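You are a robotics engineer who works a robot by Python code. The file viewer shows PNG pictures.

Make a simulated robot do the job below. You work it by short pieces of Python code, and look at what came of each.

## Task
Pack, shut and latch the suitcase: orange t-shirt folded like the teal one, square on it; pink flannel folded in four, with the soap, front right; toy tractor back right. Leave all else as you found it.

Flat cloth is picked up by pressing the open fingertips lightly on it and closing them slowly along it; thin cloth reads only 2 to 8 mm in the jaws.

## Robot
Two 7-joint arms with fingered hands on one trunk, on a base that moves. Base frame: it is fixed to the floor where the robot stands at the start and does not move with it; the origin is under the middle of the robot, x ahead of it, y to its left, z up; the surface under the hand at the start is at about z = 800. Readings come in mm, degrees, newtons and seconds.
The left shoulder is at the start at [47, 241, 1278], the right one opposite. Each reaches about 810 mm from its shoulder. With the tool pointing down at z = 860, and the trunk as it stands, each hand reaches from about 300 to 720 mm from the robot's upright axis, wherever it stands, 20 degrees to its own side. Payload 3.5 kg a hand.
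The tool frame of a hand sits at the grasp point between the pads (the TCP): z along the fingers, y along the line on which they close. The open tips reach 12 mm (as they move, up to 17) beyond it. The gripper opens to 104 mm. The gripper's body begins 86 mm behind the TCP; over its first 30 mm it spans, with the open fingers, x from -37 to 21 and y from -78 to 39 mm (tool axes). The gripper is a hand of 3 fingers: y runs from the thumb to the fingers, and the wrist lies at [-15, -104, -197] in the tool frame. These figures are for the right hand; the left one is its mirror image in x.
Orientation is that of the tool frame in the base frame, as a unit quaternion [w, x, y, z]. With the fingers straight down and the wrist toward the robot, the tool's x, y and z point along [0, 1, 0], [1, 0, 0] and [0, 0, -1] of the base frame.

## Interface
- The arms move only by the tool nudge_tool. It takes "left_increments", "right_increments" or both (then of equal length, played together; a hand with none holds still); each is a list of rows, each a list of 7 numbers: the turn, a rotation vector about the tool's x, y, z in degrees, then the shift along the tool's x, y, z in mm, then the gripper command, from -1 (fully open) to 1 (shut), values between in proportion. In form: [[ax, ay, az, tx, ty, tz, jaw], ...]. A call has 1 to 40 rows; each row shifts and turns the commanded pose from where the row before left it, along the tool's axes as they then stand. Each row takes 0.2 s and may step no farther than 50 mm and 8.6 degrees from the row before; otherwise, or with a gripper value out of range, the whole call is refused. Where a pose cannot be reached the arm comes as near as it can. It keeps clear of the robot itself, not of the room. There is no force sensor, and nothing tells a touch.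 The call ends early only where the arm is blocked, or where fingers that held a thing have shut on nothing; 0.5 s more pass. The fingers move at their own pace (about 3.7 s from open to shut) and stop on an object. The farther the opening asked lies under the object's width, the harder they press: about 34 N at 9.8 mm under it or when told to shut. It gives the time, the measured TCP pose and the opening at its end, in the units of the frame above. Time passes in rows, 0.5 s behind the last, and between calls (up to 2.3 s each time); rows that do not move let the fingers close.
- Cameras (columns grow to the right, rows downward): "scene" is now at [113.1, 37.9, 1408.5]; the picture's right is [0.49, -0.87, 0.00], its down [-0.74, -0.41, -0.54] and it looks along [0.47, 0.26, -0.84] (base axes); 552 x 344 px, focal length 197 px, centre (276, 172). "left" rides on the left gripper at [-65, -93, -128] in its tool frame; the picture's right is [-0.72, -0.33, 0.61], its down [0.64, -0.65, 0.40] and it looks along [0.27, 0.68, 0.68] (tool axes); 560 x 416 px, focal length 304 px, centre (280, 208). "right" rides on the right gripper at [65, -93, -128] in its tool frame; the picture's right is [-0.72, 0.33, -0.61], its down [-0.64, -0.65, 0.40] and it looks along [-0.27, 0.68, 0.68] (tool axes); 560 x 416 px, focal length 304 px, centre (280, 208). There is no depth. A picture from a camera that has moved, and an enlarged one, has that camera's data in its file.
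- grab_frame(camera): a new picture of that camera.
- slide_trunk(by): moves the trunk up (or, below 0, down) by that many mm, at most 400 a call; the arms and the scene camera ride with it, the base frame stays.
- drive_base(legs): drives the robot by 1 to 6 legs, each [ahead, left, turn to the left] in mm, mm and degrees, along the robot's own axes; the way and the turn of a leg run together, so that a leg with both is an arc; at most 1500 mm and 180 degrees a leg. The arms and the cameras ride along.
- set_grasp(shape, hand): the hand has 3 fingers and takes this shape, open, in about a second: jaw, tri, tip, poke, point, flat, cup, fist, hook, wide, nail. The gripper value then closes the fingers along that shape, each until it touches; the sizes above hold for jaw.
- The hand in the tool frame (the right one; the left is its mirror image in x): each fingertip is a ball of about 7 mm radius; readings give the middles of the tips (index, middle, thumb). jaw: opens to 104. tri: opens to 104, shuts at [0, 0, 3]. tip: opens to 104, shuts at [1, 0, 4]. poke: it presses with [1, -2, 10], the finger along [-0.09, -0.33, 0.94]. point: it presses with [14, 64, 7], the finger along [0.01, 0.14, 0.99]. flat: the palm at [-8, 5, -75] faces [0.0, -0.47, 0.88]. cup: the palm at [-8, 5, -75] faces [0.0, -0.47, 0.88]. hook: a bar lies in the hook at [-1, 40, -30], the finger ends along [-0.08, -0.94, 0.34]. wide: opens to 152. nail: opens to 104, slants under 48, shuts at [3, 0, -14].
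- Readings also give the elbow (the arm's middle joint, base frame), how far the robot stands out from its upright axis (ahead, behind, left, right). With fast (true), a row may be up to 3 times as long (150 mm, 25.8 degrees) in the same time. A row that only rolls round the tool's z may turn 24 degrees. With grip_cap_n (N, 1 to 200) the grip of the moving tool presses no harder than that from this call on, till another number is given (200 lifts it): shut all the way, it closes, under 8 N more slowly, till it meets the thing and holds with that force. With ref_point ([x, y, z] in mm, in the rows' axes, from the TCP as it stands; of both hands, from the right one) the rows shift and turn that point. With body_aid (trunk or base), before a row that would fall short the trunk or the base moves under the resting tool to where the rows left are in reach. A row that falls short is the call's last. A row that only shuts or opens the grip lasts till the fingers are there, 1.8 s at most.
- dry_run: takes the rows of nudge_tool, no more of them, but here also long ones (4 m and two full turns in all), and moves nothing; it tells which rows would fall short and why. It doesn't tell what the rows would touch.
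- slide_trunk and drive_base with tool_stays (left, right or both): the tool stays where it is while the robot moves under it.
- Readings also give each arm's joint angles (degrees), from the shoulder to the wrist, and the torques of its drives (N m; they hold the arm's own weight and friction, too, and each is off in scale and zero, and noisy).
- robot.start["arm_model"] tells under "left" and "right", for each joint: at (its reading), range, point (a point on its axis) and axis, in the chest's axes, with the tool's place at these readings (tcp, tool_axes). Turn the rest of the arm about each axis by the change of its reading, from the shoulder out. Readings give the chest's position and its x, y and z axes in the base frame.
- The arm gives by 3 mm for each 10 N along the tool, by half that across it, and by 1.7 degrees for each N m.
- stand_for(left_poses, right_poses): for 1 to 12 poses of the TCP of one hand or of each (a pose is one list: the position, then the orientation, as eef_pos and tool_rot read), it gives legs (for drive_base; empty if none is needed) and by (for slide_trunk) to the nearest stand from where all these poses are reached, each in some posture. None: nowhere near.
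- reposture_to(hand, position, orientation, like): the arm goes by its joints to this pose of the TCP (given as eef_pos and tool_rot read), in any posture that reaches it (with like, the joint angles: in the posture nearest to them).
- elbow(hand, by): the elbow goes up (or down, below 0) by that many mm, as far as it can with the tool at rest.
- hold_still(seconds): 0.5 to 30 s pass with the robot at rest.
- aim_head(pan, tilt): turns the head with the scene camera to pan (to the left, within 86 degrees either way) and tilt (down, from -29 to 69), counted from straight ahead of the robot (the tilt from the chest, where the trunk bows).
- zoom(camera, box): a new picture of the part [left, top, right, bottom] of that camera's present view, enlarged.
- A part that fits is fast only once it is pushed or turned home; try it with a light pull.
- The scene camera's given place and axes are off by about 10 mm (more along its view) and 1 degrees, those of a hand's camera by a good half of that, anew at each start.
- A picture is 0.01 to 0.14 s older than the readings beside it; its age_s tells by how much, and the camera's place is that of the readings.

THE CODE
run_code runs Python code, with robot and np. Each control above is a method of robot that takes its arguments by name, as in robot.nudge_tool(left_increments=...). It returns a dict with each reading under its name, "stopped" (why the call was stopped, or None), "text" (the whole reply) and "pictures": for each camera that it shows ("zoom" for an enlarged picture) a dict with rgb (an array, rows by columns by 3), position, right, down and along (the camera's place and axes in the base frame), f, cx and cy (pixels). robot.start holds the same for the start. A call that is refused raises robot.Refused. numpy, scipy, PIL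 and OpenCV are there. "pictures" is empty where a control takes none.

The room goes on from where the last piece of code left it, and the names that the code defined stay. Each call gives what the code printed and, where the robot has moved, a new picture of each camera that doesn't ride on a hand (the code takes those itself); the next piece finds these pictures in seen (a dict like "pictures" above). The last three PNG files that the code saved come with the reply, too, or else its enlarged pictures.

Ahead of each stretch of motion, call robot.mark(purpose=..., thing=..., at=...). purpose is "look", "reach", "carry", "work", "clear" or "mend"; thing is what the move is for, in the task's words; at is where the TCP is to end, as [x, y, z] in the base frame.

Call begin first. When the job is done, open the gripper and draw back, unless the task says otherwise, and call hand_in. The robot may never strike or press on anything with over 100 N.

Request:
begin()

```text
The code runs in /workdir/runs/start0.
time_s: 0.0
left_eef_pos: [299.7, 366.0, 958.0]
left_tool_rot: [0.001, 0.708, 0.707, 0.001]
left_opening: 103.5
left_shape: jaw
left_fingertips: [[-6.2, 58.0, 3.6], [11.8, 59.1, 3.8], [0.0, -58.6, 2.4]]
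left_joint angles: [-30.3, 35.3, 28.7, 143.3, 39.3, -76.0, 13.6]
left_joint torques: [0.37, 5.47, 3.51, 4.16, -0.01, 0.48, -0.07]
left_elbow: [-67.0, 426.0, 1068.0]
right_eef_pos: [490.2, -353.6, 894.0]
right_tool_rot: [0.0, 0.707, 0.707, 0.0]
right_opening: 103.5
right_shape: jaw
right_fingertips: [[5.5, 58.3, 2.8], [-10.1, 59.2, 4.4], [-0.1, -59.2, 1.3]]
right_joint angles: [14.2, 39.6, -10.4, 102.8, 31.0, -67.3, 17.4]
right_joint torques: [11.12, 4.73, 5.12, 3.18, -0.18, 0.4, 0.0]
right_elbow: [115.0, -429.0, 1051.0]
trunk travel left (down, up): [-374.0, 380.0]
robot x, y, heading: [1.4, 2.2, 0.1]
stands out: [570.0, 240.0, 500.0, 500.0]
chest position: [27.4, -0.0, 1279.7]
chest axes: [[0.9971, 0.0, -0.076], [0.0, 1.0, 0.0], [0.076, 0.0, 0.9971]]
head pan, tilt: [29.2, 57.5]
at 0 s; pictures: scene
```

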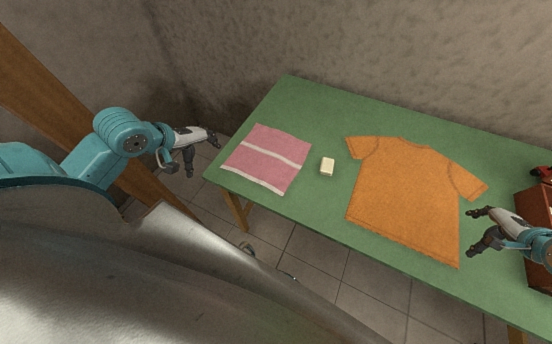

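```python
import json
print(robot.start.keys())
print(robot.start['text'][:3000] if 'text' in robot.start else '')
print(robot.start['arm_model'])
print([m for m in dir(robot) if not m.startswith('_')])
from PIL import Image
def save(p,name,scale=1):
    im=Image.fromarray(np.asarray(p['rgb']).astype(np.uint8))
    if scale!=1: im=im.resize((int(im.width*scale),int(im.height*scale)),Image.LANCZOS)
    im.save(name)
for c in ['left','right','scene']:
    r=robot.grab_frame(camera=c)
    p=r['pictures'][c]
    print(c,{k:v for k,v in p.items() if k!='rgb'})
    save(p,c+'.png',2)
```

```text
dict_keys(['stopped', 'text', 'time_s', 'left_eef_pos', 'left_tool_rot', 'left_opening', 'left_shape', 'left_fingertips', 'left_joint angles', 'left_joint torques', 'left_elbow', 'right_eef_pos', 'right_tool_rot', 'right_opening', 'right_shape', 'right_fingertips', 'right_joint angles', 'right_joint torques', 'right_elbow', 'trunk travel left (down, up)', 'robot x, y, heading', 'stands out', 'chest position', 'chest axes', 'head pan, tilt', 'pictures', 'arm_model'])
time_s: 0.0
left_eef_pos: [299.7, 366.0, 958.0]
left_tool_rot: [0.001, 0.708, 0.707, 0.001]
left_opening: 103.5
left_shape: jaw
left_fingertips: [[-6.2, 58.0, 3.6], [11.8, 59.1, 3.8], [0.0, -58.6, 2.4]]
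left_joint angles: [-30.3, 35.3, 28.7, 143.3, 39.3, -76.0, 13.6]
left_joint torques: [0.37, 5.47, 3.51, 4.16, -0.01, 0.48, -0.07]
left_elbow: [-67.0, 426.0, 1068.0]
right_eef_pos: [490.2, -353.6, 894.0]
right_tool_rot: [0.0, 0.707, 0.707, 0.0]
right_opening: 103.5
right_shape: jaw
right_fingertips: [[5.5, 58.3, 2.8], [-10.1, 59.2, 4.4], [-0.1, -59.2, 1.3]]
right_joint angles: [14.2, 39.6, -10.4, 102.8, 31.0, -67.3, 17.4]
right_joint torques: [11.12, 4.73, 5.12, 3.18, -0.18, 0.4, 0.0]
right_elbow: [115.0, -429.0, 1051.0]
trunk travel left (down, up): [-374.0, 380.0]
robot x, y, heading: [1.4, 2.2, 0.1]
stands out: [570.0, 240.0, 500.0, 500.0]
chest position: [27.4, -0.0, 1279.7]
chest axes: [[0.9971, 0.0, -0.076], [0.0, 1.0, 0.0], [0.076, 0.0, 0.9971]]
head pan, tilt: [29.2, 57.5]
{'left': {'at': [-30.27, 35.35, 28.66, 143.31, 39.3, -76.04, 13.61], 'range': [[-66.0, 170.0], [-23.0, 147.0], [-147.0, 147.0], [2.0, 144.0], [-164.0, 164.0], [-115.0, 115.0], [-172.0, 172.0]], 'point': [[20.0, 173.5, 0.0], [20.0, 240.5, 0.0], [-17.2, 292.9, -63.7], [-78.2, 426.2, -218.3], [12.6, 424.7, -195.5], [176.5, 381.1, -111.5], [212.9, 381.1, -152.7]], 'axis': [[0.0, -1.0, 0.0], [0.8636, 0.0, -0.5041], [0.4112, -0.5785, 0.7044], [0.1582, -0.7157, -0.6802], [-0.8661, 0.2302, -0.4437], [-0.1779, -0.9715, -0.1568], [-0.6623, 0.0004, 0.7492]], 'slides': [False, False, False, False, False, False, False], 'tcp': [296.0, 366.0, -300.0], 'tool_axes': [[0.0016, 1.0, 0.0009], [0.9969, -0.0016, 0.078], [0.078, 0.0008, -0.9969]]}, 'right': {'at': [14.17, 39.58, -10.38, 102.77, 31.01, -67.26, 17.45], 'range': [[-66.0, 170.0], [-23.0, 147.0], [-147.0, 147.0], [2.0, 144.0], [-164.0, 164.0], [-115.0, 115.0], [-172.0, 172.0]], 'point': [[20.0, -173.5, 0.0], [20.0, -240.5, 0.0], [37.1, -298.2, -67.6], [105.1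, -428.7, -221.7], [198.2, -421.0, -215.8], [371.6, -368.7, -160.6], [408.0, -368.7, -201.9]], 'axis': [[0.0, -1.0, 0.0], [-0.9696, 0.0, -0.2449], [0.1887, -0.6371, -0.7473], [0.0213, -0.7581, 0.6517], [0.9158, 0.2763, 0.2915], [0.2248, -0.9541, 0.1979], [0.6609, 0.0001, -0.7504]], 'slides': [False, False, False, False, False, False, False], 'tcp': [490.8, -353.6, -349.3], 'tool_axes': [[0.0002, 1.0, 0.0003], [0.9971, -0.0002, 0.0762], [0.0762, 0.0003, -0.9971]]}}
['Refused', 'start']
left {'position': array([ 206.6,  301. , 1086. ]), 'right': array([-0.3264, -0.7189, -0.6138]), 'down': array([-0.6514,  0.6416, -0.4051]), 'along': array([ 0.685 ,  0.2677, -0.6776]), 'f': 303.6, 'cx': 280.0, 'cy': 208.0, 'age_s': 0.031}
right {'position': array([ 397.2, -288.7, 1021.9]), 'right': array([ 0.3267, -0.7188,  0.6136]), 'down': array([-0.6528, -0.6411, -0.4035]), 'along': array([ 0.6835, -0.2687, -0.6787]), 'f': 303.6, 'cx': 280.0, 'cy': 208.0, 'age_s': 0.022}
scene {'position': array([ 113.1,   37.9, 1408.5]), 'right': array([ 0.4882, -0.8727,  0.    ]), 'down': array([-0.7357, -0.4116, -0.5379]), 'along': array([ 0.4694,  0.2626, -0.843 ]), 'f': 196.6, 'cx': 276.0, 'cy': 172.0, 'age_s': 0.044}
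at 0 s; pictures: left.png, right.png, scene.png
```

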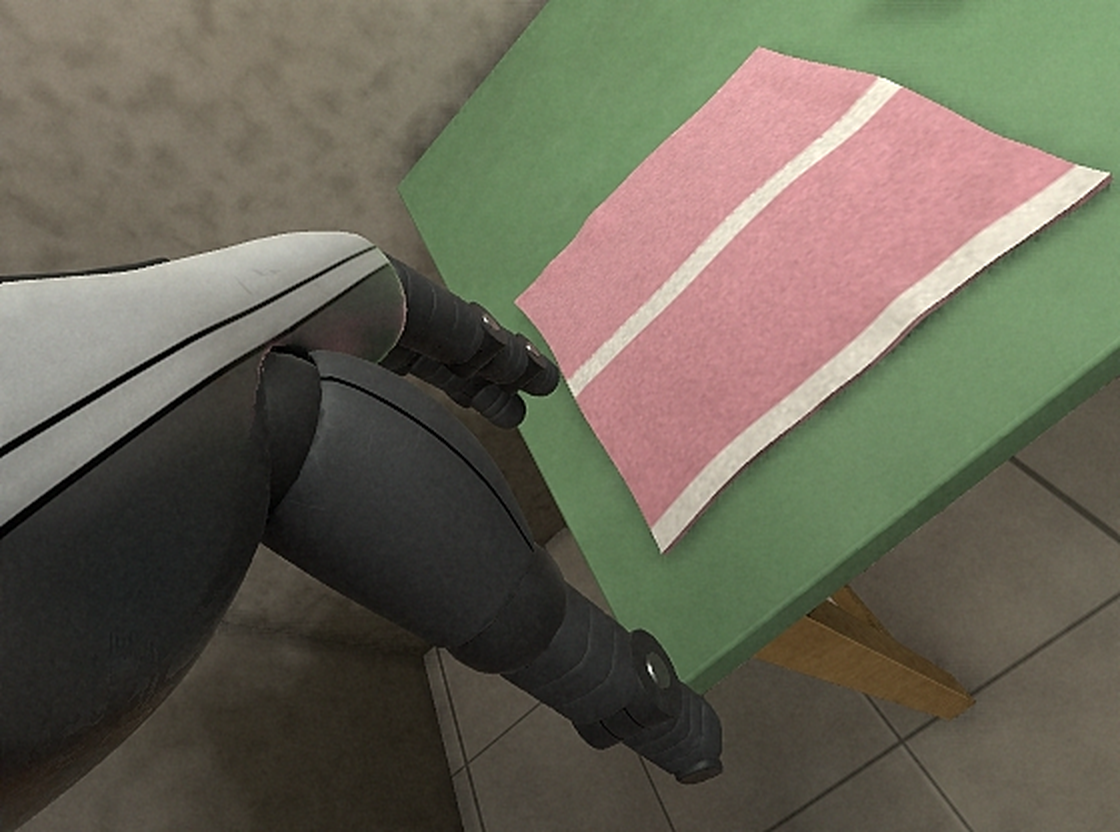

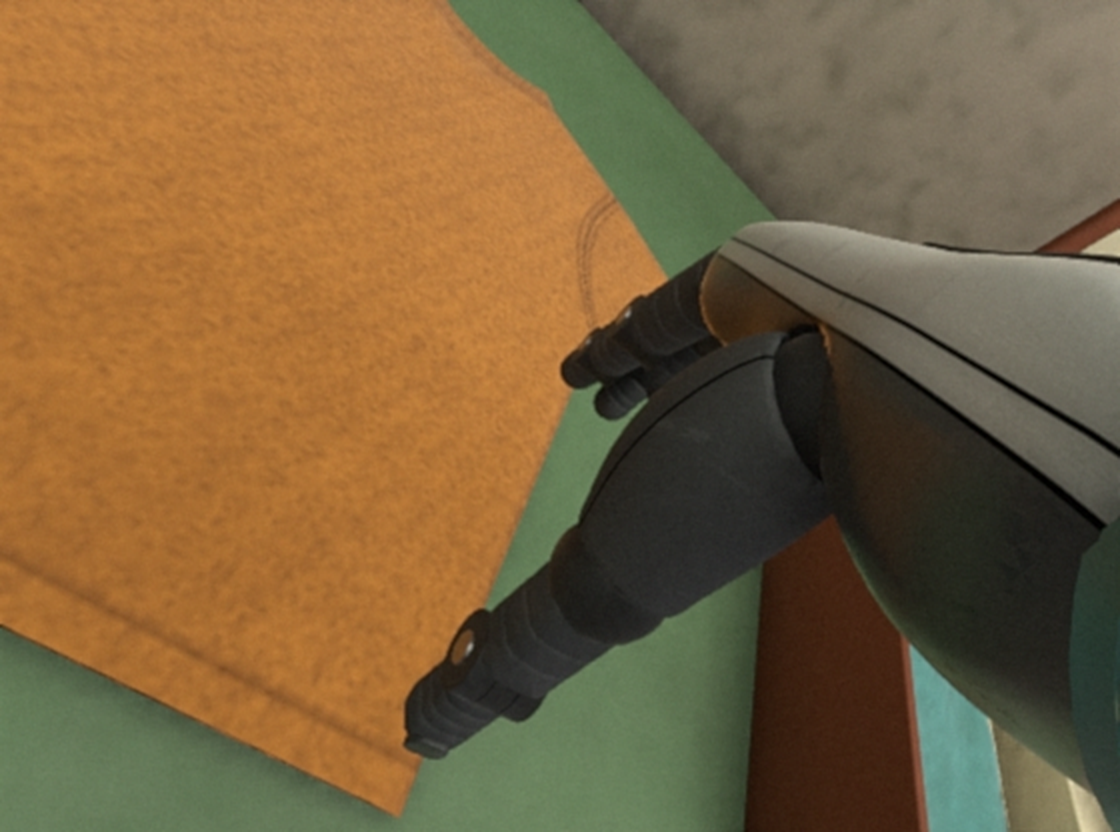

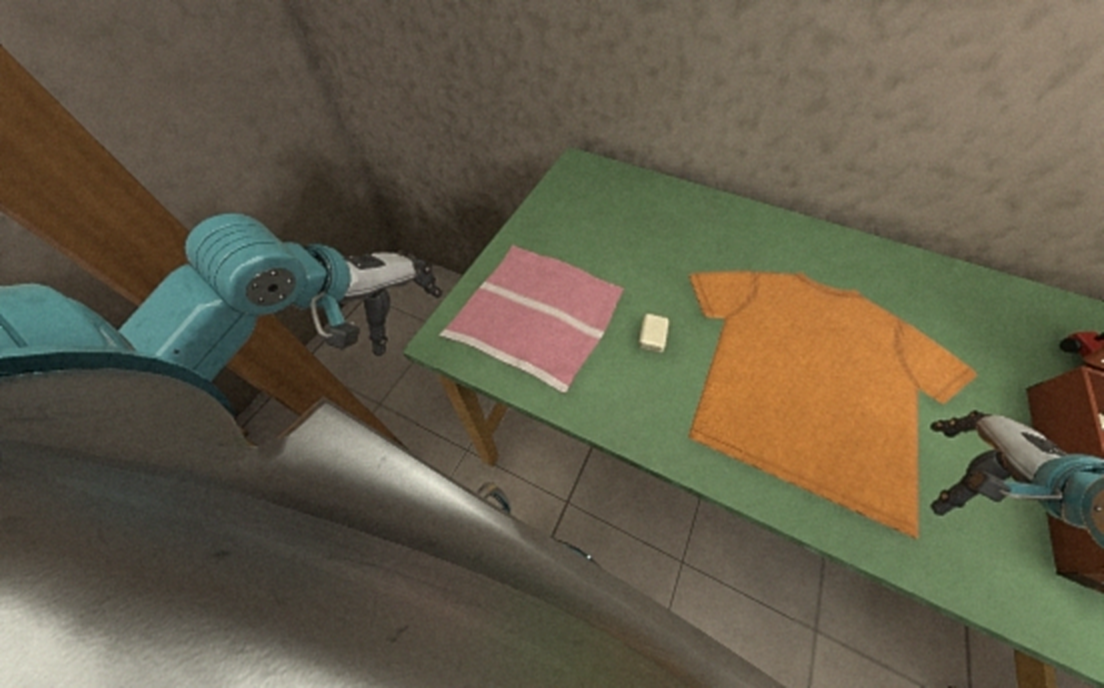

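```python
P0=dict(robot.start['pictures']['scene'])
P0L=robot.grab_frame(camera='left')['pictures']['left']
P0R=robot.grab_frame(camera='right')['pictures']['right']
# zooms of present view kept for measuring
Z0={}
for nm,box in dict(flannel=[200,105,350,210],shirt=[335,115,505,285]).items():
    Z0[nm]=robot.zoom(camera='scene',box=box)['pictures']['zoom']
    print(nm,{k:(v if k!='rgb' else v.shape) for k,v in Z0[nm].items()})
    save(Z0[nm],'z0_'+nm+'.png')
robot.mark(purpose='look',thing='suitcase',at=[490,-354,894])
r=robot.aim_head(pan=-45,tilt=45)
print(r['text'])
P1=robot.grab_frame(camera='scene')['pictures']['scene']
save(P1,'scene.png',2)
```

```text
flannel {'position': array([ 113.1,   37.9, 1408.5]), 'right': array([ 0.4882, -0.8727,  0.    ]), 'down': array([-0.7357, -0.4116, -0.5379]), 'along': array([ 0.4694,  0.2626, -0.843 ]), 'f': 644.0, 'cx': 279.3, 'cy': 219.5, 'age_s': 0.044, 'rgb': (344, 552, 3)}
shirt {'position': array([ 113.1,   37.9, 1408.5]), 'right': array([ 0.4882, -0.8727,  0.    ]), 'down': array([-0.7357, -0.4116, -0.5379]), 'along': array([ 0.4694,  0.2626, -0.843 ]), 'f': 397.7, 'cx': -6.5, 'cy': 115.3, 'age_s': 0.044, 'rgb': (344, 552, 3)}
time_s: 1.9
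left_eef_pos: [299.7, 366.0, 958.0]
left_tool_rot: [0.001, 0.708, 0.707, 0.001]
left_opening: 103.5
left_shape: jaw
left_fingertips: [[-6.2, 58.0, 3.6], [11.8, 59.1, 3.8], [0.0, -58.6, 2.4]]
left_joint angles: [-30.3, 35.3, 28.7, 143.3, 39.3, -76.0, 13.6]
left_joint torques: [0.3, 5.35, 3.45, 4.14, -0.01, 0.51, -0.05]
left_elbow: [-67.0, 426.0, 1068.0]
right_eef_pos: [490.2, -353.6, 894.0]
right_tool_rot: [0.0, 0.707, 0.707, 0.0]
right_opening: 103.5
right_shape: jaw
right_fingertips: [[5.5, 58.3, 2.8], [-10.1, 59.2, 4.4], [-0.1, -59.2, 1.3]]
right_joint angles: [14.2, 39.6, -10.4, 102.8, 31.0, -67.3, 17.4]
right_joint torques: [11.5, 4.73, 5.34, 3.0, -0.2, 0.38, -0.02]
right_elbow: [115.0, -429.0, 1051.0]
trunk travel left (down, up): [-374.0, 380.0]
robot x, y, heading: [1.4, 2.2, 0.1]
stands out: [570.0, 240.0, 500.0, 500.0]
chest position: [27.4, -0.0, 1279.7]
chest axes: [[0.9971, 0.0, -0.076], [0.0, 1.0, 0.0], [0.076, 0.0, 0.9971]]
head pan, tilt: [-45.0, 44.9]
at 2 s; pictures: scene, z0_flannel.png, z0_shirt.png, scene.png
```

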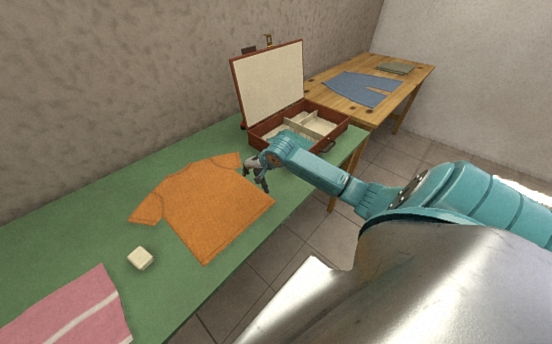

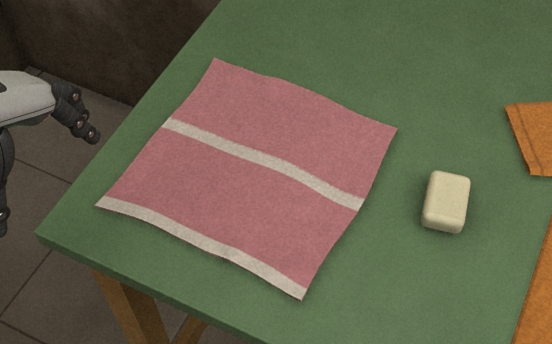

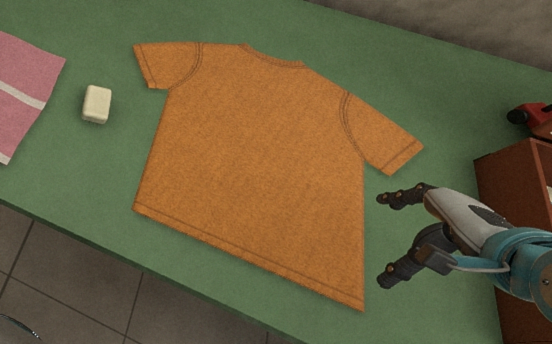

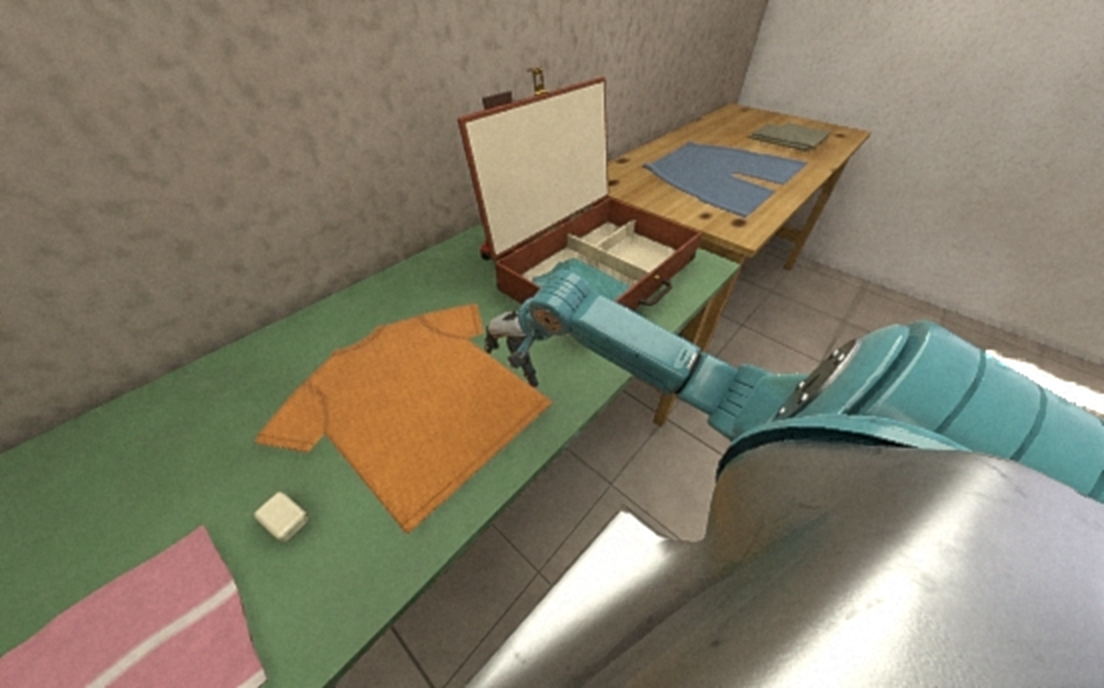

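```python
Z1={}
for nm,box in dict(case=[220,25,370,165],inside=[245,95,355,165],lid=[225,28,310,80]).items():
    Z1[nm]=robot.zoom(camera='scene',box=box)['pictures']['zoom']
    print(nm,{k:(v if k!='rgb' else v.shape) for k,v in Z1[nm].items()})
    save(Z1[nm],'z1_'+nm+'.png',2)
```

```text
case {'position': array([ 110.5,  -65.1, 1427.1]), 'right': array([-0.7066, -0.7076,  0.    ]), 'down': array([-0.4997,  0.499 , -0.708 ]), 'along': array([ 0.501 , -0.5003, -0.7062]), 'f': 483.0, 'cx': 229.3, 'cy': 361.2, 'age_s': 0.041, 'rgb': (344, 552, 3)}
inside {'position': array([ 110.5,  -65.1, 1427.1]), 'right': array([-0.7066, -0.7076,  0.    ]), 'down': array([-0.4997,  0.499 , -0.708 ]), 'along': array([ 0.501 , -0.5003, -0.7062]), 'f': 965.9, 'cx': 158.1, 'cy': 378.4, 'age_s': 0.041, 'rgb': (344, 552, 3)}
lid {'position': array([ 110.5,  -65.1, 1427.1]), 'right': array([-0.7066, -0.7076,  0.    ]), 'down': array([-0.4997,  0.499 , -0.708 ]), 'along': array([ 0.501 , -0.5003, -0.7062]), 'f': 1276.5, 'cx': 331.2, 'cy': 938.3, 'age_s': 0.041, 'rgb': (344, 552, 3)}
at 2 s; pictures: z1_case.png, z1_inside.png, z1_lid.png
```

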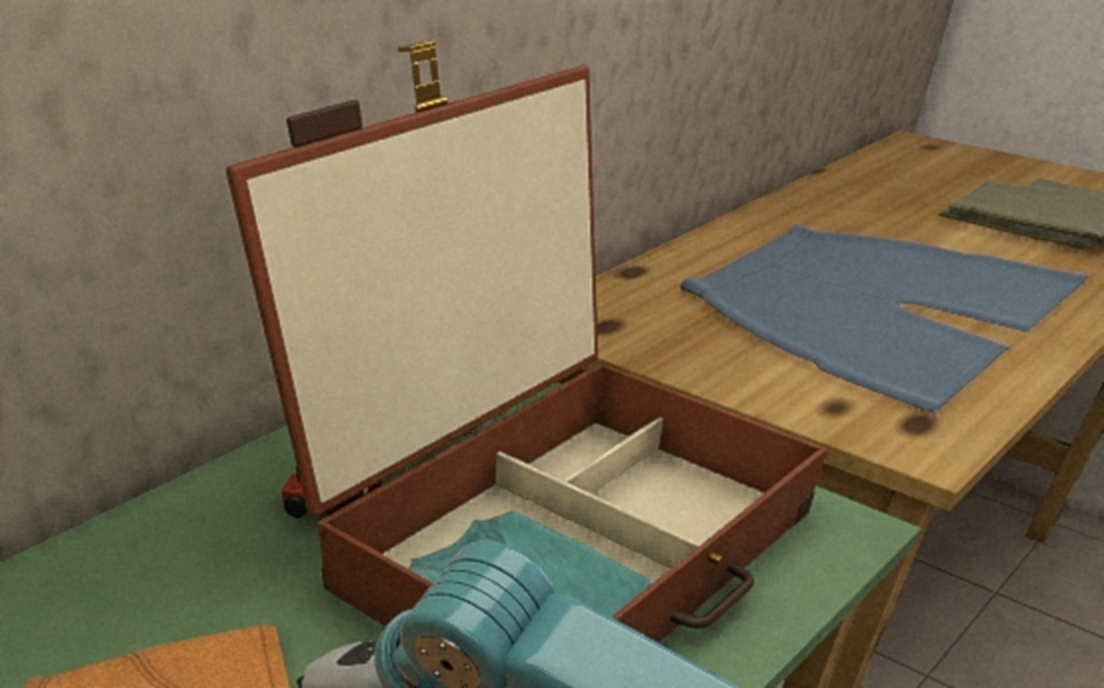

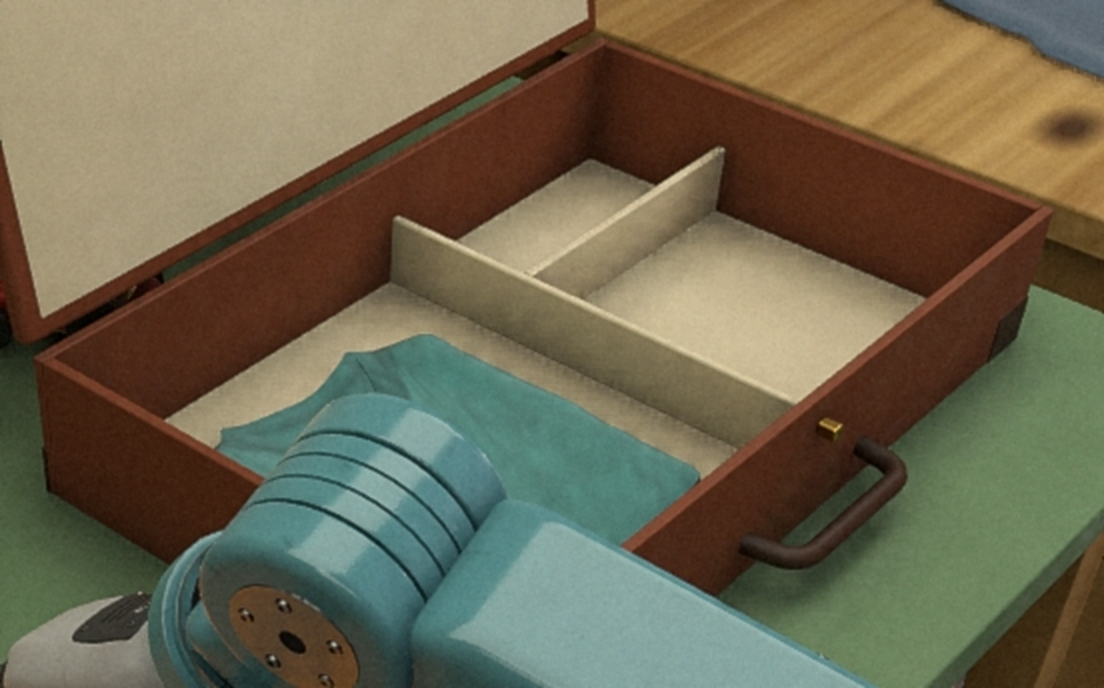

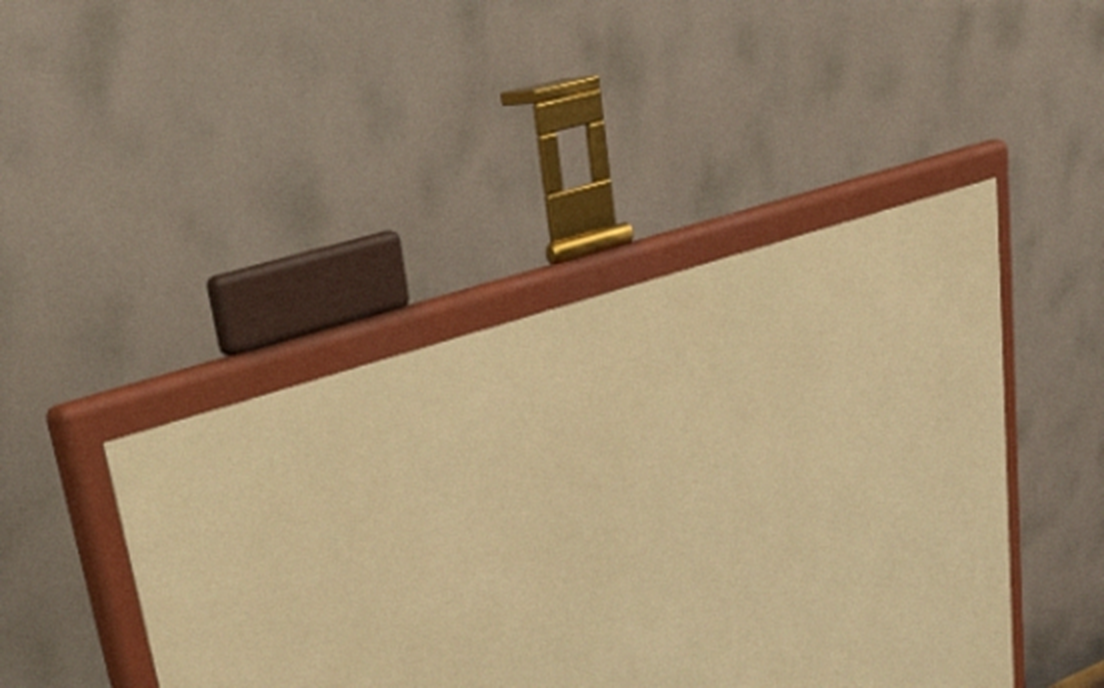

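```python
import cv2
from scipy.spatial.transform import Rotation as Rot
def ray(p,u,v):
    d=np.array(p['along'])+np.array(p['right'])*(u-p['cx'])/p['f']+np.array(p['down'])*(v-p['cy'])/p['f']
    return d/np.linalg.norm(d)
def hit(p,u,v,z=800.):
    d=ray(p,u,v); o=np.array(p['position'],float)
    return o+d*(z-o[2])/d[2]
def proj(p,X):
    X=np.asarray(X,float)-np.array(p['position'])
    a=X@np.array(p['along'])
    return np.stack([p['cx']+p['f']*(X@np.array(p['right']))/a,p['cy']+p['f']*(X@np.array(p['down']))/a],-1)
def tri(obs):
    A=np.zeros((3,3));b=np.zeros(3)
    for p,u,v in obs:
        d=ray(p,u,v);M=np.eye(3)-np.outer(d,d);A+=M;b+=M@np.array(p['position'])
    X=np.linalg.solve(A,b)
    return X,[np.round(proj(p,X)-[u,v],1) for p,u,v in obs]
def ortho(p,x0,x1,y0,y1,z=800.,s=1.0,name=None,grid=50,marks=None):
    # image up = +x, image left = +y ; s px per mm
    H=int((x1-x0)*s);W=int((y1-y0)*s)
    xs=x1-(np.arange(H)+.5)/s; ys=y1-(np.arange(W)+.5)/s
    X=np.stack([np.repeat(xs[:,None],W,1),np.repeat(ys[None],H,0),np.full((H,W),z)],-1)
    uv=proj(p,X).astype(np.float32)-0.5
    a=(X-np.array(p['position']))@np.array(p['along'])
    uv[a<=1]=-10
    im=cv2.remap(np.ascontiguousarray(np.asarray(p['rgb']).astype(np.uint8)),uv[...,0],uv[...,1],cv2.INTER_CUBIC)
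    if grid:
        ov=im.copy()
        for x in range(int(np.ceil(x0/grid)*grid),int(x1),grid):
            r=int((x1-x)*s);cv2.line(ov,(0,r),(W,r),(255,255,255),1)
        for y in range(int(np.ceil(y0/grid)*grid),int(y1),grid):
            c=int((y1-y)*s);cv2.line(ov,(c,0),(c,H),(255,255,255),1)
        im=cv2.addWeighted(ov,0.25,im,0.75,0)
        for x in range(int(np.ceil(x0/grid)*grid),int(x1),grid):
            r=int((x1-x)*s);cv2.putText(im,str(x),(2,r-2),cv2.FONT_HERSHEY_SIMPLEX,0.4,(255,255,0),1)
        for y in range(int(np.ceil(y0/grid)*grid),int(y1),grid):
            c=int((y1-y)*s);cv2.putText(im,str(y),(c+2,12),cv2.FONT_HERSHEY_SIMPLEX,0.4,(255,255,0),1)
    if marks is not None:
        for m in marks:
            cv2.circle(im,(int((y1-m[1])*s),int((x1-m[0])*s)),4,(255,0,0),1)
    if name: Image.fromarray(im).save(name)
    return im
ortho(P0,250,1050,-700,600,name='o0.png',s=0.9)
ortho(P1,250,1050,-1200,400,name='o1.png',s=0.8)
ortho(Z1['inside'],300,900,-1100,-400,z=810,name='o2.png',s=1.4)
```

```text
at 2 s; pictures: o0.png, o1.png, o2.png
```

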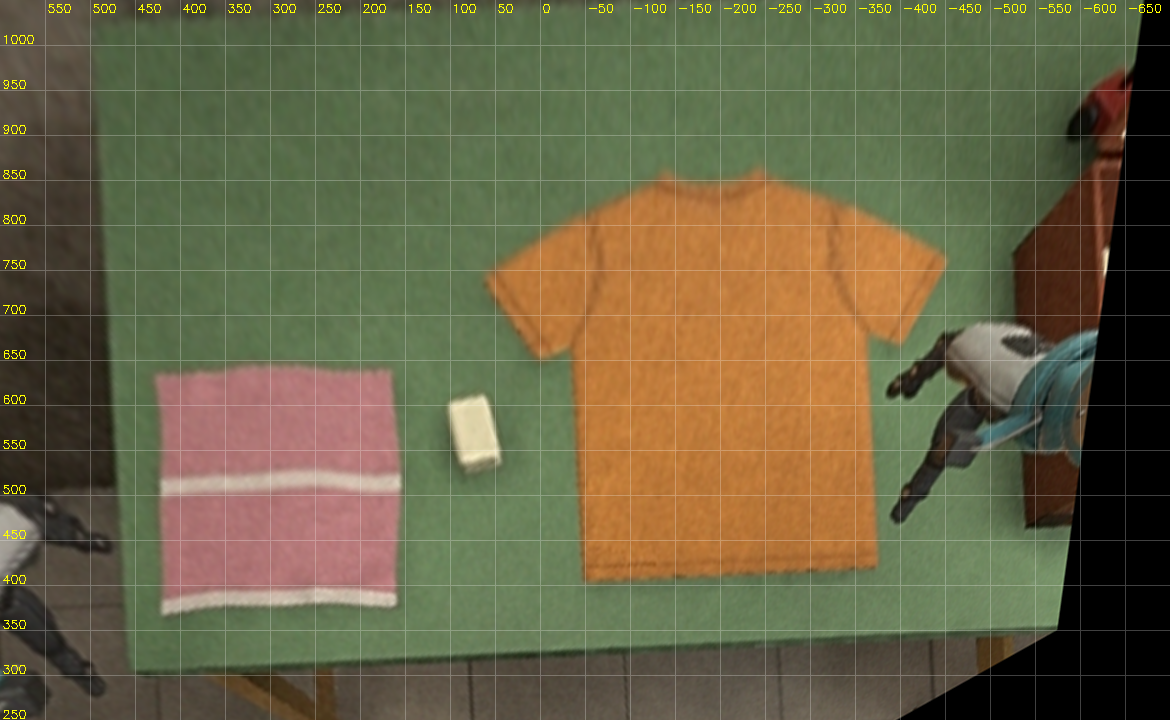

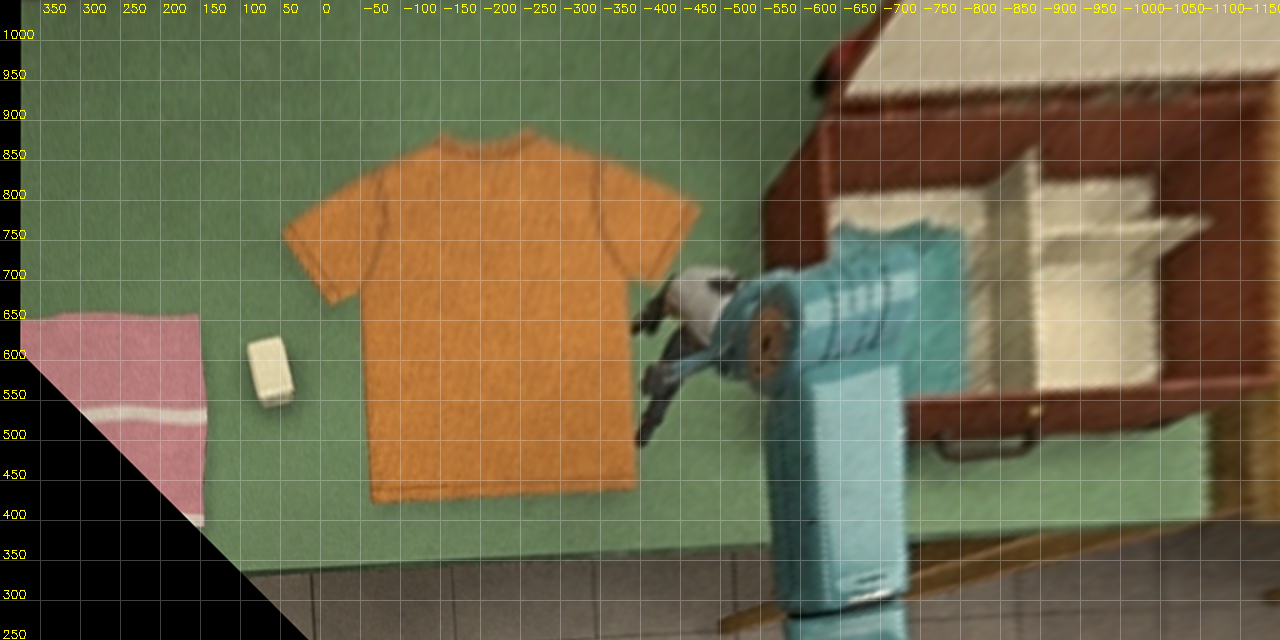

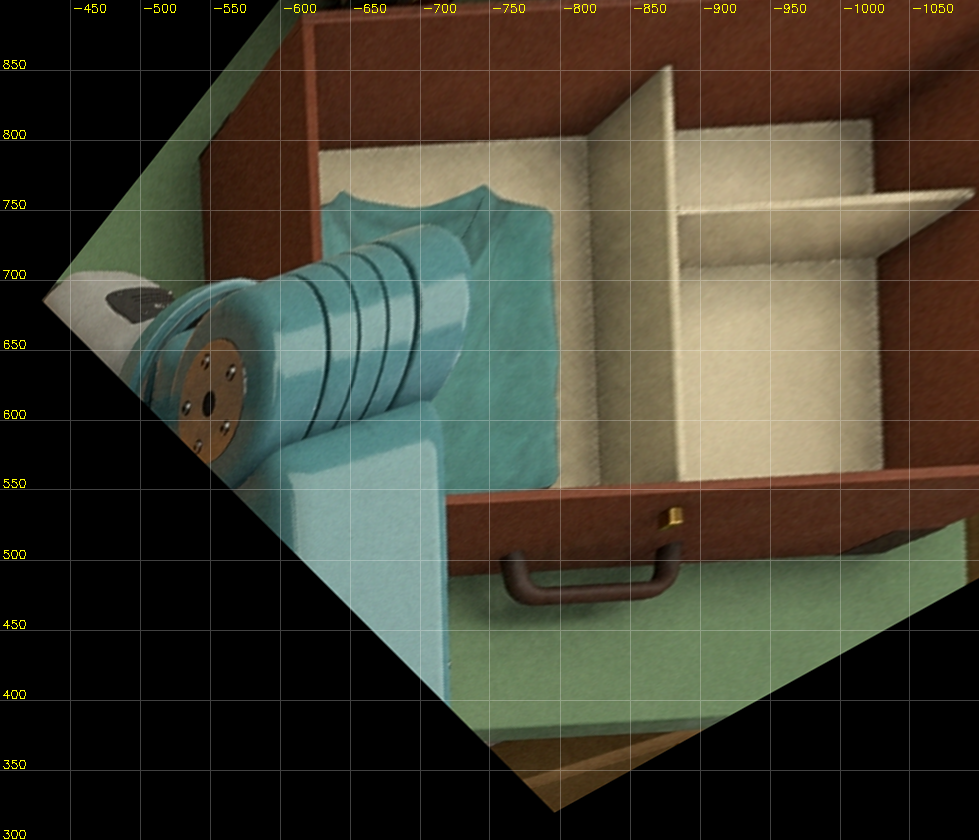

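```python
import time
SZ={'scene':(552,344),'left':(560,416),'right':(560,416)}
def hires(cam,box=None,k=4):
    W,H=SZ[cam]
    base=robot.grab_frame(camera=cam)['pictures'][cam]
    if box is None: box=[0,0,W,H]
    l,t,r_,b=box
    out=np.zeros((int((b-t)*k),int((r_-l)*k),3),np.uint8)
    P=dict(base);P['f']=base['f']*k;P['cx']=(base['cx']-l)*k;P['cy']=(base['cy']-t)*k
    tw,th=W/k,H/k
    nx=int(np.ceil((r_-l)/(tw-2)));ny=int(np.ceil((b-t)/(th-2)))
    for j in range(ny):
        for i in range(nx):
            x0=min(l+i*(tw-2),W-tw);y0=min(t+j*(th-2),H-th)
            z=robot.zoom(camera=cam,box=[int(x0),int(y0),int(x0)+int(tw),int(y0)+int(th)])['pictures']['zoom']
            s=P['f']/z['f']
            M=np.array([[s,0,P['cx']-s*z['cx']+0.5*s-0.5],[0,s,P['cy']-s*z['cy']+0.5*s-0.5]])
            w=cv2.warpAffine(np.asarray(z['rgb']).astype(np.uint8),M,(out.shape[1],out.shape[0]),flags=cv2.INTER_LINEAR,borderMode=cv2.BORDER_REPLICATE)
            m=cv2.warpAffine(np.ones(z['rgb'].shape[:2],np.uint8),M,(out.shape[1],out.shape[0]),flags=cv2.INTER_NEAREST)
            out[m>0]=w[m>0]
    P['rgb']=out;P['cam']=cam
    return P
t=time.time()
H1=hires('scene',[0,120,300,344],4)
print(time.time()-t)
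save(H1,'h1.png')
save(Z0['shirt'],'a.png',2);save(Z0['flannel'],'b.png',2)
```

```text
3.6228203773498535
at 2 s; pictures: h1.png, a.png, b.png
```

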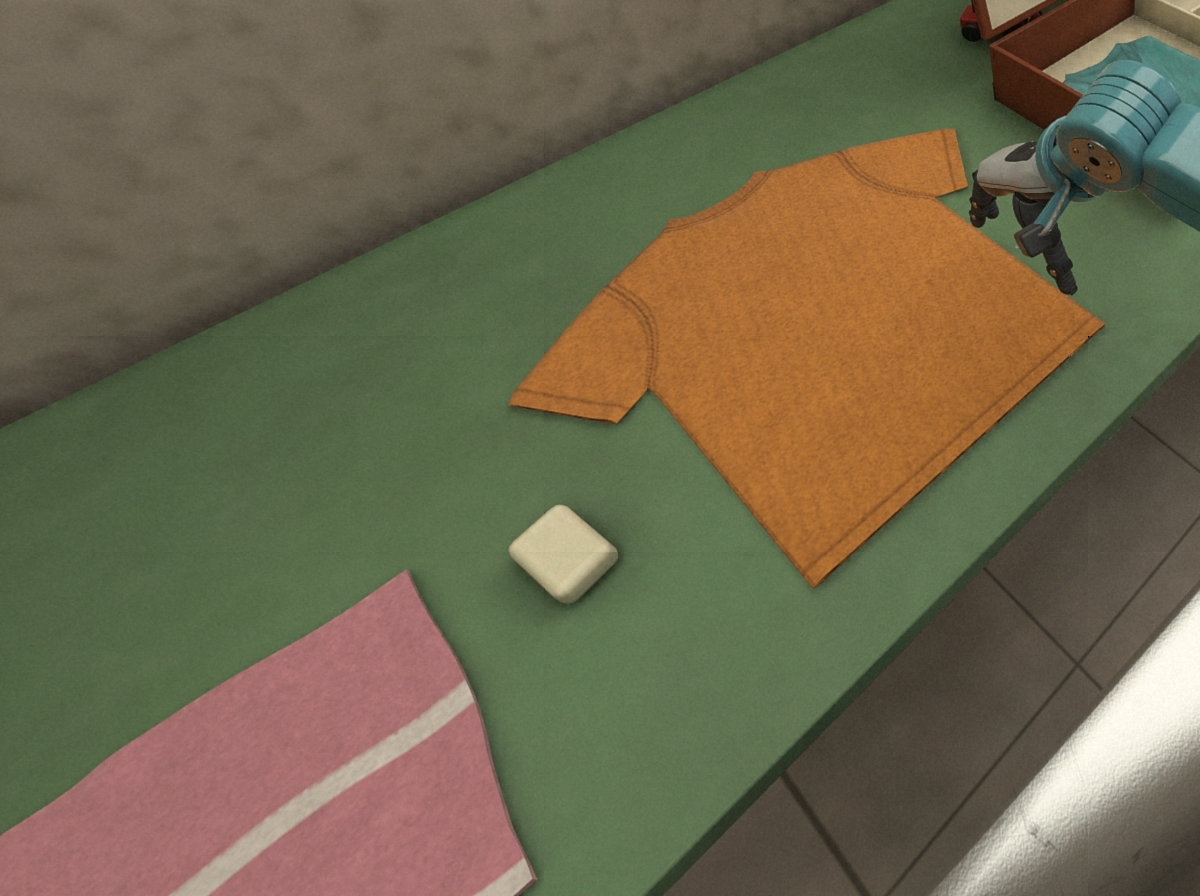

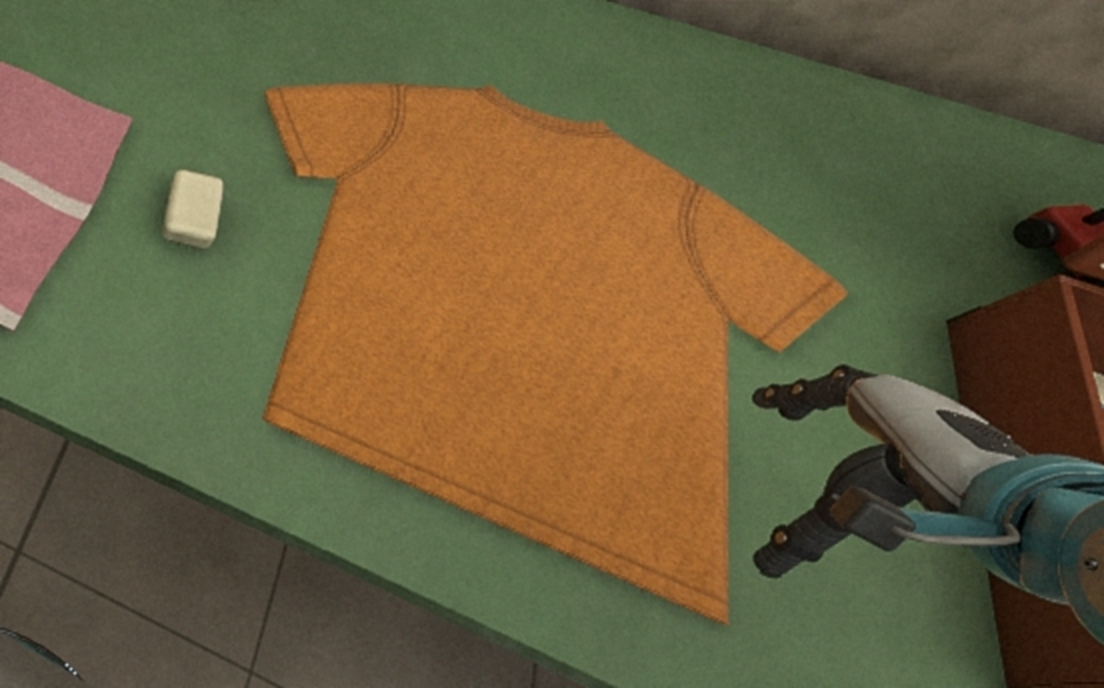

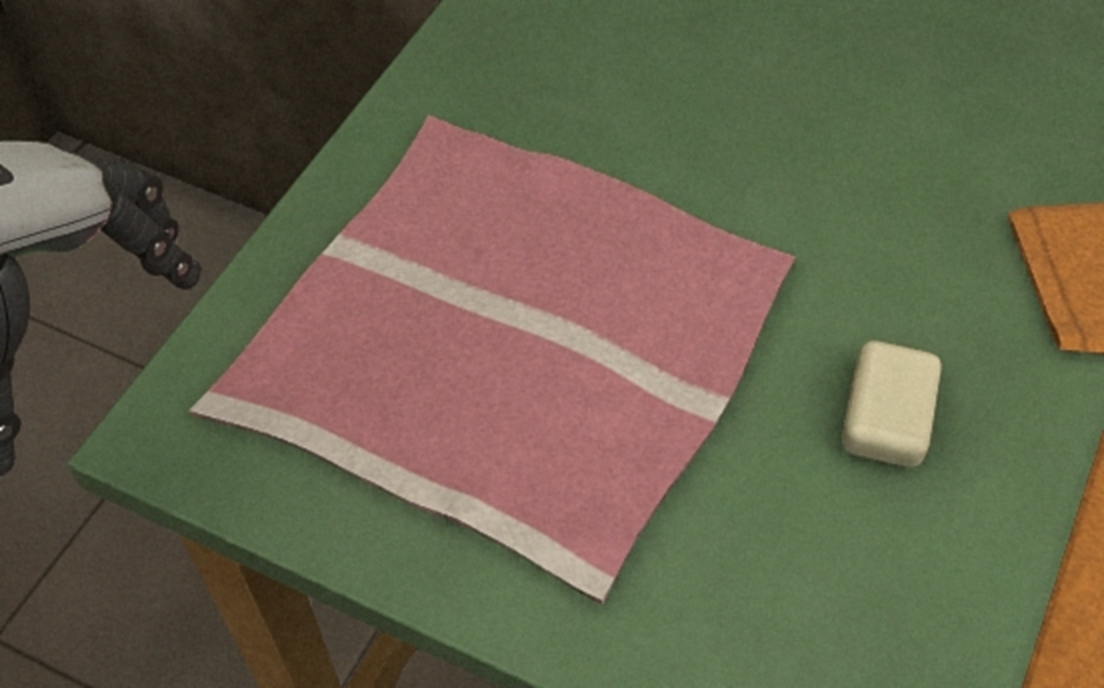

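```python
from scipy.optimize import least_squares
for p in (P0,P1,*Z0.values(),*Z1.values()): p['cam']='scene'
P0L['cam']='left';P0R['cam']='right'
CAL={'scene':np.zeros(6),'left':np.zeros(6),'right':np.zeros(6)}
def corr(p,c=None):
    if p.get('corr'): return p
    if c is None: c=CAL[p['cam']]
    R=np.stack([p['right'],p['down'],p['along']],1).astype(float)
    U,_,Vt=np.linalg.svd(R);R=U@Vt
    R2=R@Rot.from_rotvec(np.radians(c[:3])).as_matrix()
    q=dict(p);q['right'],q['down'],q['along']=R2.T;q['position']=np.array(p['position'])+R@c[3:];q['corr']=True
    return q
def Rq(q): return Rot.from_quat([q[1],q[2],q[3],q[0]]).as_matrix()
def tips(r,h): return np.array(r[h+'_eef_pos'])+np.array(r[h+'_fingertips'])@Rq(r[h+'_tool_rot']).T
Zs,Zf=Z0['shirt'],Z0['flannel']
OBS={ # name: (dz above table or None, [(pic,u,v)])
'HL':(3,[(H1,814,587),(Zs,263/2,418/2)]),
'HR':(3,[(H1,1105,325),(Zs,727/2,624/2),(P0R,401/2,816/2)]),
'SLo':(3,[(H1,509,404),(Zs,266/2,91/2),(Zf,1009/2,213/2)]),
'SLi':(3,[(H1,618,422),(Zs,298/2,176/2),(Zf,1060/2,349/2)]),
'AL':(3,[(H1,649,389),(Zs,336/2,180/2)]),
'SRo':(3,[(H1,955,128),(Zs,847/2,293/2)]),
'SRi':(3,[(H1,967,188),(Zs,780/2,351/2)]),
'AR':(3,[(H1,935,197),(Zs,728/2,320/2)]),
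'NR':(3,[(H1,768,171),(Zs,604/2,122/2),(P0R,546/2,92/2)]),
'Fbr':(3,[(H1,408,570),(Zf,795/2,257/2),(P0L,759/2,47/2)]),
'Ffr':(3,[(H1,535,879),(Zf,604/2,601/2),(P0L,1110/2,175/2)]),
'Ffl':(3,[(Zf,190/2,410/2),(P0L,664/2,552/2)]),
'Fbl':(3,[(Zf,429/2,116/2),(P0L,515/2,301/2)]),
'Tbl':(0,[(P0,573/2,149/2),(P0L,399/2,187/2)]),
}
del OBS['NR']
tr=tips(robot.start,'right');tl=tips(robot.start,'left')
KN=[(tr[2],H1,1069,287),(tr[2],Zs,768/2,564/2),(tr[0],H1,977,221),(tr[0],Zs,761/2,397/2),(tl[1],Zf,187/2,276/2),
    (tr[0],P0R,578/2,370/2),(tr[1],P0R,612/2,402/2),(tr[2],P0R,430/2,730/2),(tl[0],P0L,543/2,377/2),(tl[1],P0L,508/2,411/2),(tl[2],P0L,697/2,755/2)]
ZT=800.
def bundle(zt_prior=(800,5),verbose=True):
    global ZT
    names=list(OBS)
    x0=[*CAL['scene'],*CAL['left'],*CAL['right'],ZT]
    for n in names:
        dz,ob=OBS[n]
        x0+=list(hit(corr(ob[0][0]),ob[0][1],ob[0][2],ZT+dz) if dz is not None else tri([(corr(p),u,v) for p,u,v in ob])[0])
    def res(x,show=False):
        c={'scene':x[:6],'left':x[6:12],'right':x[12:18]};zt=x[18];out=[]
        for i,n in enumerate(names):
            X=x[19+3*i:22+3*i];dz,ob=OBS[n]
            if dz is not None: out.append([(X[2]-zt-dz)/1.5])
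            es=[]
            for p,u,v in ob:
                q=corr(p,c[p['cam']]);e=(proj(q,X)-[u,v])/q['f']*((X-q['position'])@q['along']);out.append(e/1.2);es.append(e.round(1))
            if show: print(n,X.round(1),es)
        for X,p,u,v in KN:
            q=corr(p,c[p['cam']]);e=(proj(q,X)-[u,v])/q['f']*((X-q['position'])@q['along']);out.append(e/2.0)
            if show: print('kn',p['cam'],e.round(1))
        out+= [x[:3]/0.8,x[3:6]/np.array([7,7,12]),x[6:9]/.5,x[9:12]/4,x[12:15]/.5,x[15:18]/4,[(zt-zt_prior[0])/zt_prior[1]]]
        return np.concatenate(out)
    s=least_squares(res,np.array(x0),loss='soft_l1',f_scale=2)
    x=s.x;CAL['scene'],CAL['left'],CAL['right'],ZT=x[:6],x[6:12],x[12:18],x[18]
    if verbose: res(x,True)
    print({k:v.round(2) for k,v in CAL.items()},ZT)
    return {n:x[19+3*i:22+3*i] for i,n in enumerate(names)}
PT=bundle()
```

```text
HL [405.8 -62.9 804.5] [array([-0.3,  0.3]), array([0.5, 0.1])]
HR [ 424.9 -395.3  804.1] [array([-0.1, -0.7]), array([ 0.1, -0.6]), array([-0.5,  0.7])]
SLo [738.8  50.1 804.7] [array([-0.3, -0.5]), array([-0.6,  0.3]), array([0.3, 0.2])]
SLi [651.4 -12.  804.5] [array([-0.3,  0.3]), array([-0.4, -0.4]), array([0.9, 0.5])]
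AL [665.  -45.7 804.6] [array([0.1, 0.4]), array([ 0.3, -0.3])]
SRo [ 768.8 -472.   804.4] [array([-0.4,  1.2]), array([ 0.9, -0.3])]
SRi [ 674.7 -419.5  805. ] [array([ 0.9, -2.1]), array([-1.7,  0.3])]
AR [ 686.8 -381.7  804.6] [array([-0.2,  0.3]), array([ 0.3, -0. ])]
Fbr [636.1 152.5 805.1] [array([-0.1, -0.1]), array([0.4, 1.5]), array([-1.2,  0. ])]
Ffr [374.5 146.2 804.3] [array([-0.2, -0.4]), array([-0.6,  0. ]), array([ 0.2, -0.2])]
Ffl [362.9 405.5 805.3] [array([1.7, 0. ]), array([-0.5,  1.5])]
Fbl [627.6 412.  806.2] [array([2.8, 0.7]), array([-1. ,  2.2])]
Tbl [1020.4  476.   800.3] [array([-2.4, -0.8]), array([ 1.1, -1.8])]
kn scene [-1.3  0.3]
kn scene [-0.7 -1.7]
kn scene [2.4 1.7]
kn scene [0.8 2.5]
kn scene [-12.5  -5.2]
kn right [1.2 0.9]
kn right [-0.5 -0. ]
kn right [ 1.9 -1.8]
kn left [1.1 0.3]
kn left [0.4 0.1]
kn left [ 0.8 -3.6]
{'scene': array([ -0.48,   0.17,  -0.45,   7.32,  -1.94, -11.88]), 'left': array([ 0.23, -0.38,  0.82, -5.13,  6.14,  4.3 ]), 'right': array([-0.58,  0.03,  0.04,  4.42,  4.9 , -1.34])} 801.6477591542471
at 2 s; pictures: none, as the robot has not moved
```

```python
KN[4]=(tl[0],Zf,187/2,276/2)
PT=bundle()
ci=corr(Z1['inside']);cc=corr(Z1['case'])
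# suitcase corners
bl_bot=hit(ci,49/2,491/2,ZT);print('back-left bottom',bl_bot)
def vert_h(p,base,u,v):
    d=ray(p,u,v);o=p['position'];t=((base-o)[:2]@d[:2])/(d[:2]@d[:2]);return o+t*d
top=vert_h(ci,bl_bot,36/2,358/2);print('top',top)
zr=top[2]
for n,(u,v) in dict(BL=(36,358),BR=(604,38),FR=(1051,211),Fmid=(622,547)).items(): print(n,hit(ci,u/2,v/2,zr).round(1))
ortho(corr(H1),300,950,-600,250,z=ZT+3,s=1.3,name='o0.png')
```

```text
HL [405.6 -63.7 802.9] [array([-0.4,  0.3]), array([0.5, 0.2])]
HR [ 424.6 -396.   802.3] [array([-0.3, -0.8]), array([ 0.1, -0.6]), array([-0.6,  0.8])]
SLo [738.6  48.9 803. ] [array([-0.3, -0.5]), array([-0.6,  0.3]), array([0.3, 0.2])]
SLi [651.2 -13.2 802.9] [array([-0.4,  0.3]), array([-0.4, -0.4]), array([0.9, 0.6])]
AL [664.7 -46.8 802.9] [array([0.1, 0.4]), array([ 0.3, -0.2])]
SRo [ 768.  -472.9  802.7] [array([-0.5,  1.2]), array([ 0.9, -0.2])]
SRi [ 674.1 -420.4  803.4] [array([ 0.7, -2.1]), array([-1.6,  0.4])]
AR [ 686.2 -382.6  802.9] [array([-0.3,  0.3]), array([0.3, 0.1])]
Fbr [636.  151.3 803.6] [array([-0.1, -0.2]), array([0.4, 1.5]), array([-1.1,  0.1])]
Ffr [374.5 145.2 802.7] [array([-0.2, -0.5]), array([-0.7,  0.1]), array([ 0.2, -0.2])]
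Ffl [363.5 405.1 803.5] [array([ 1.2, -0.2]), array([-0.1,  1.3])]
Fbl [627.9 411.  804.5] [array([2.5, 0.5]), array([-0.7,  2.2])]
Tbl [1020.3  474.1  798.5] [array([-2.4, -0.7]), array([ 1. , -1.9])]
kn scene [-2.3 -0.7]
kn scene [-0.1 -2.6]
kn scene [1.1 0.6]
kn scene [1.4 1.2]
kn scene [-0.5  1.2]
kn right [1.3 0.8]
kn right [-0.5 -0.1]
kn right [ 2.1 -2.1]
kn left [0.6 0.3]
kn left [-0.2  0.1]
kn left [ 0.7 -3.4]
{'scene': array([ -0.49,   0.2 ,  -0.4 ,   8.01,  -0.89, -10.19]), 'left': array([ 0.24, -0.23,  0.91, -5.08,  6.18,  4.75]), 'right': array([-0.65,  0.  ,  0.05,  4.43,  4.74, -1.84])} 799.9802754112252
back-left bottom [ 781.60375064 -548.96234712  799.98027541]
top [ 780.98545556 -549.83255661  883.37588592]
BL [ 781.  -549.8  883.4]
BR [  809.5 -1034.1   883.4]
FR [  499.4 -1047.2   883.4]
Fmid [ 480.7 -643.8  883.4]
at 2 s; pictures: o0.png
```

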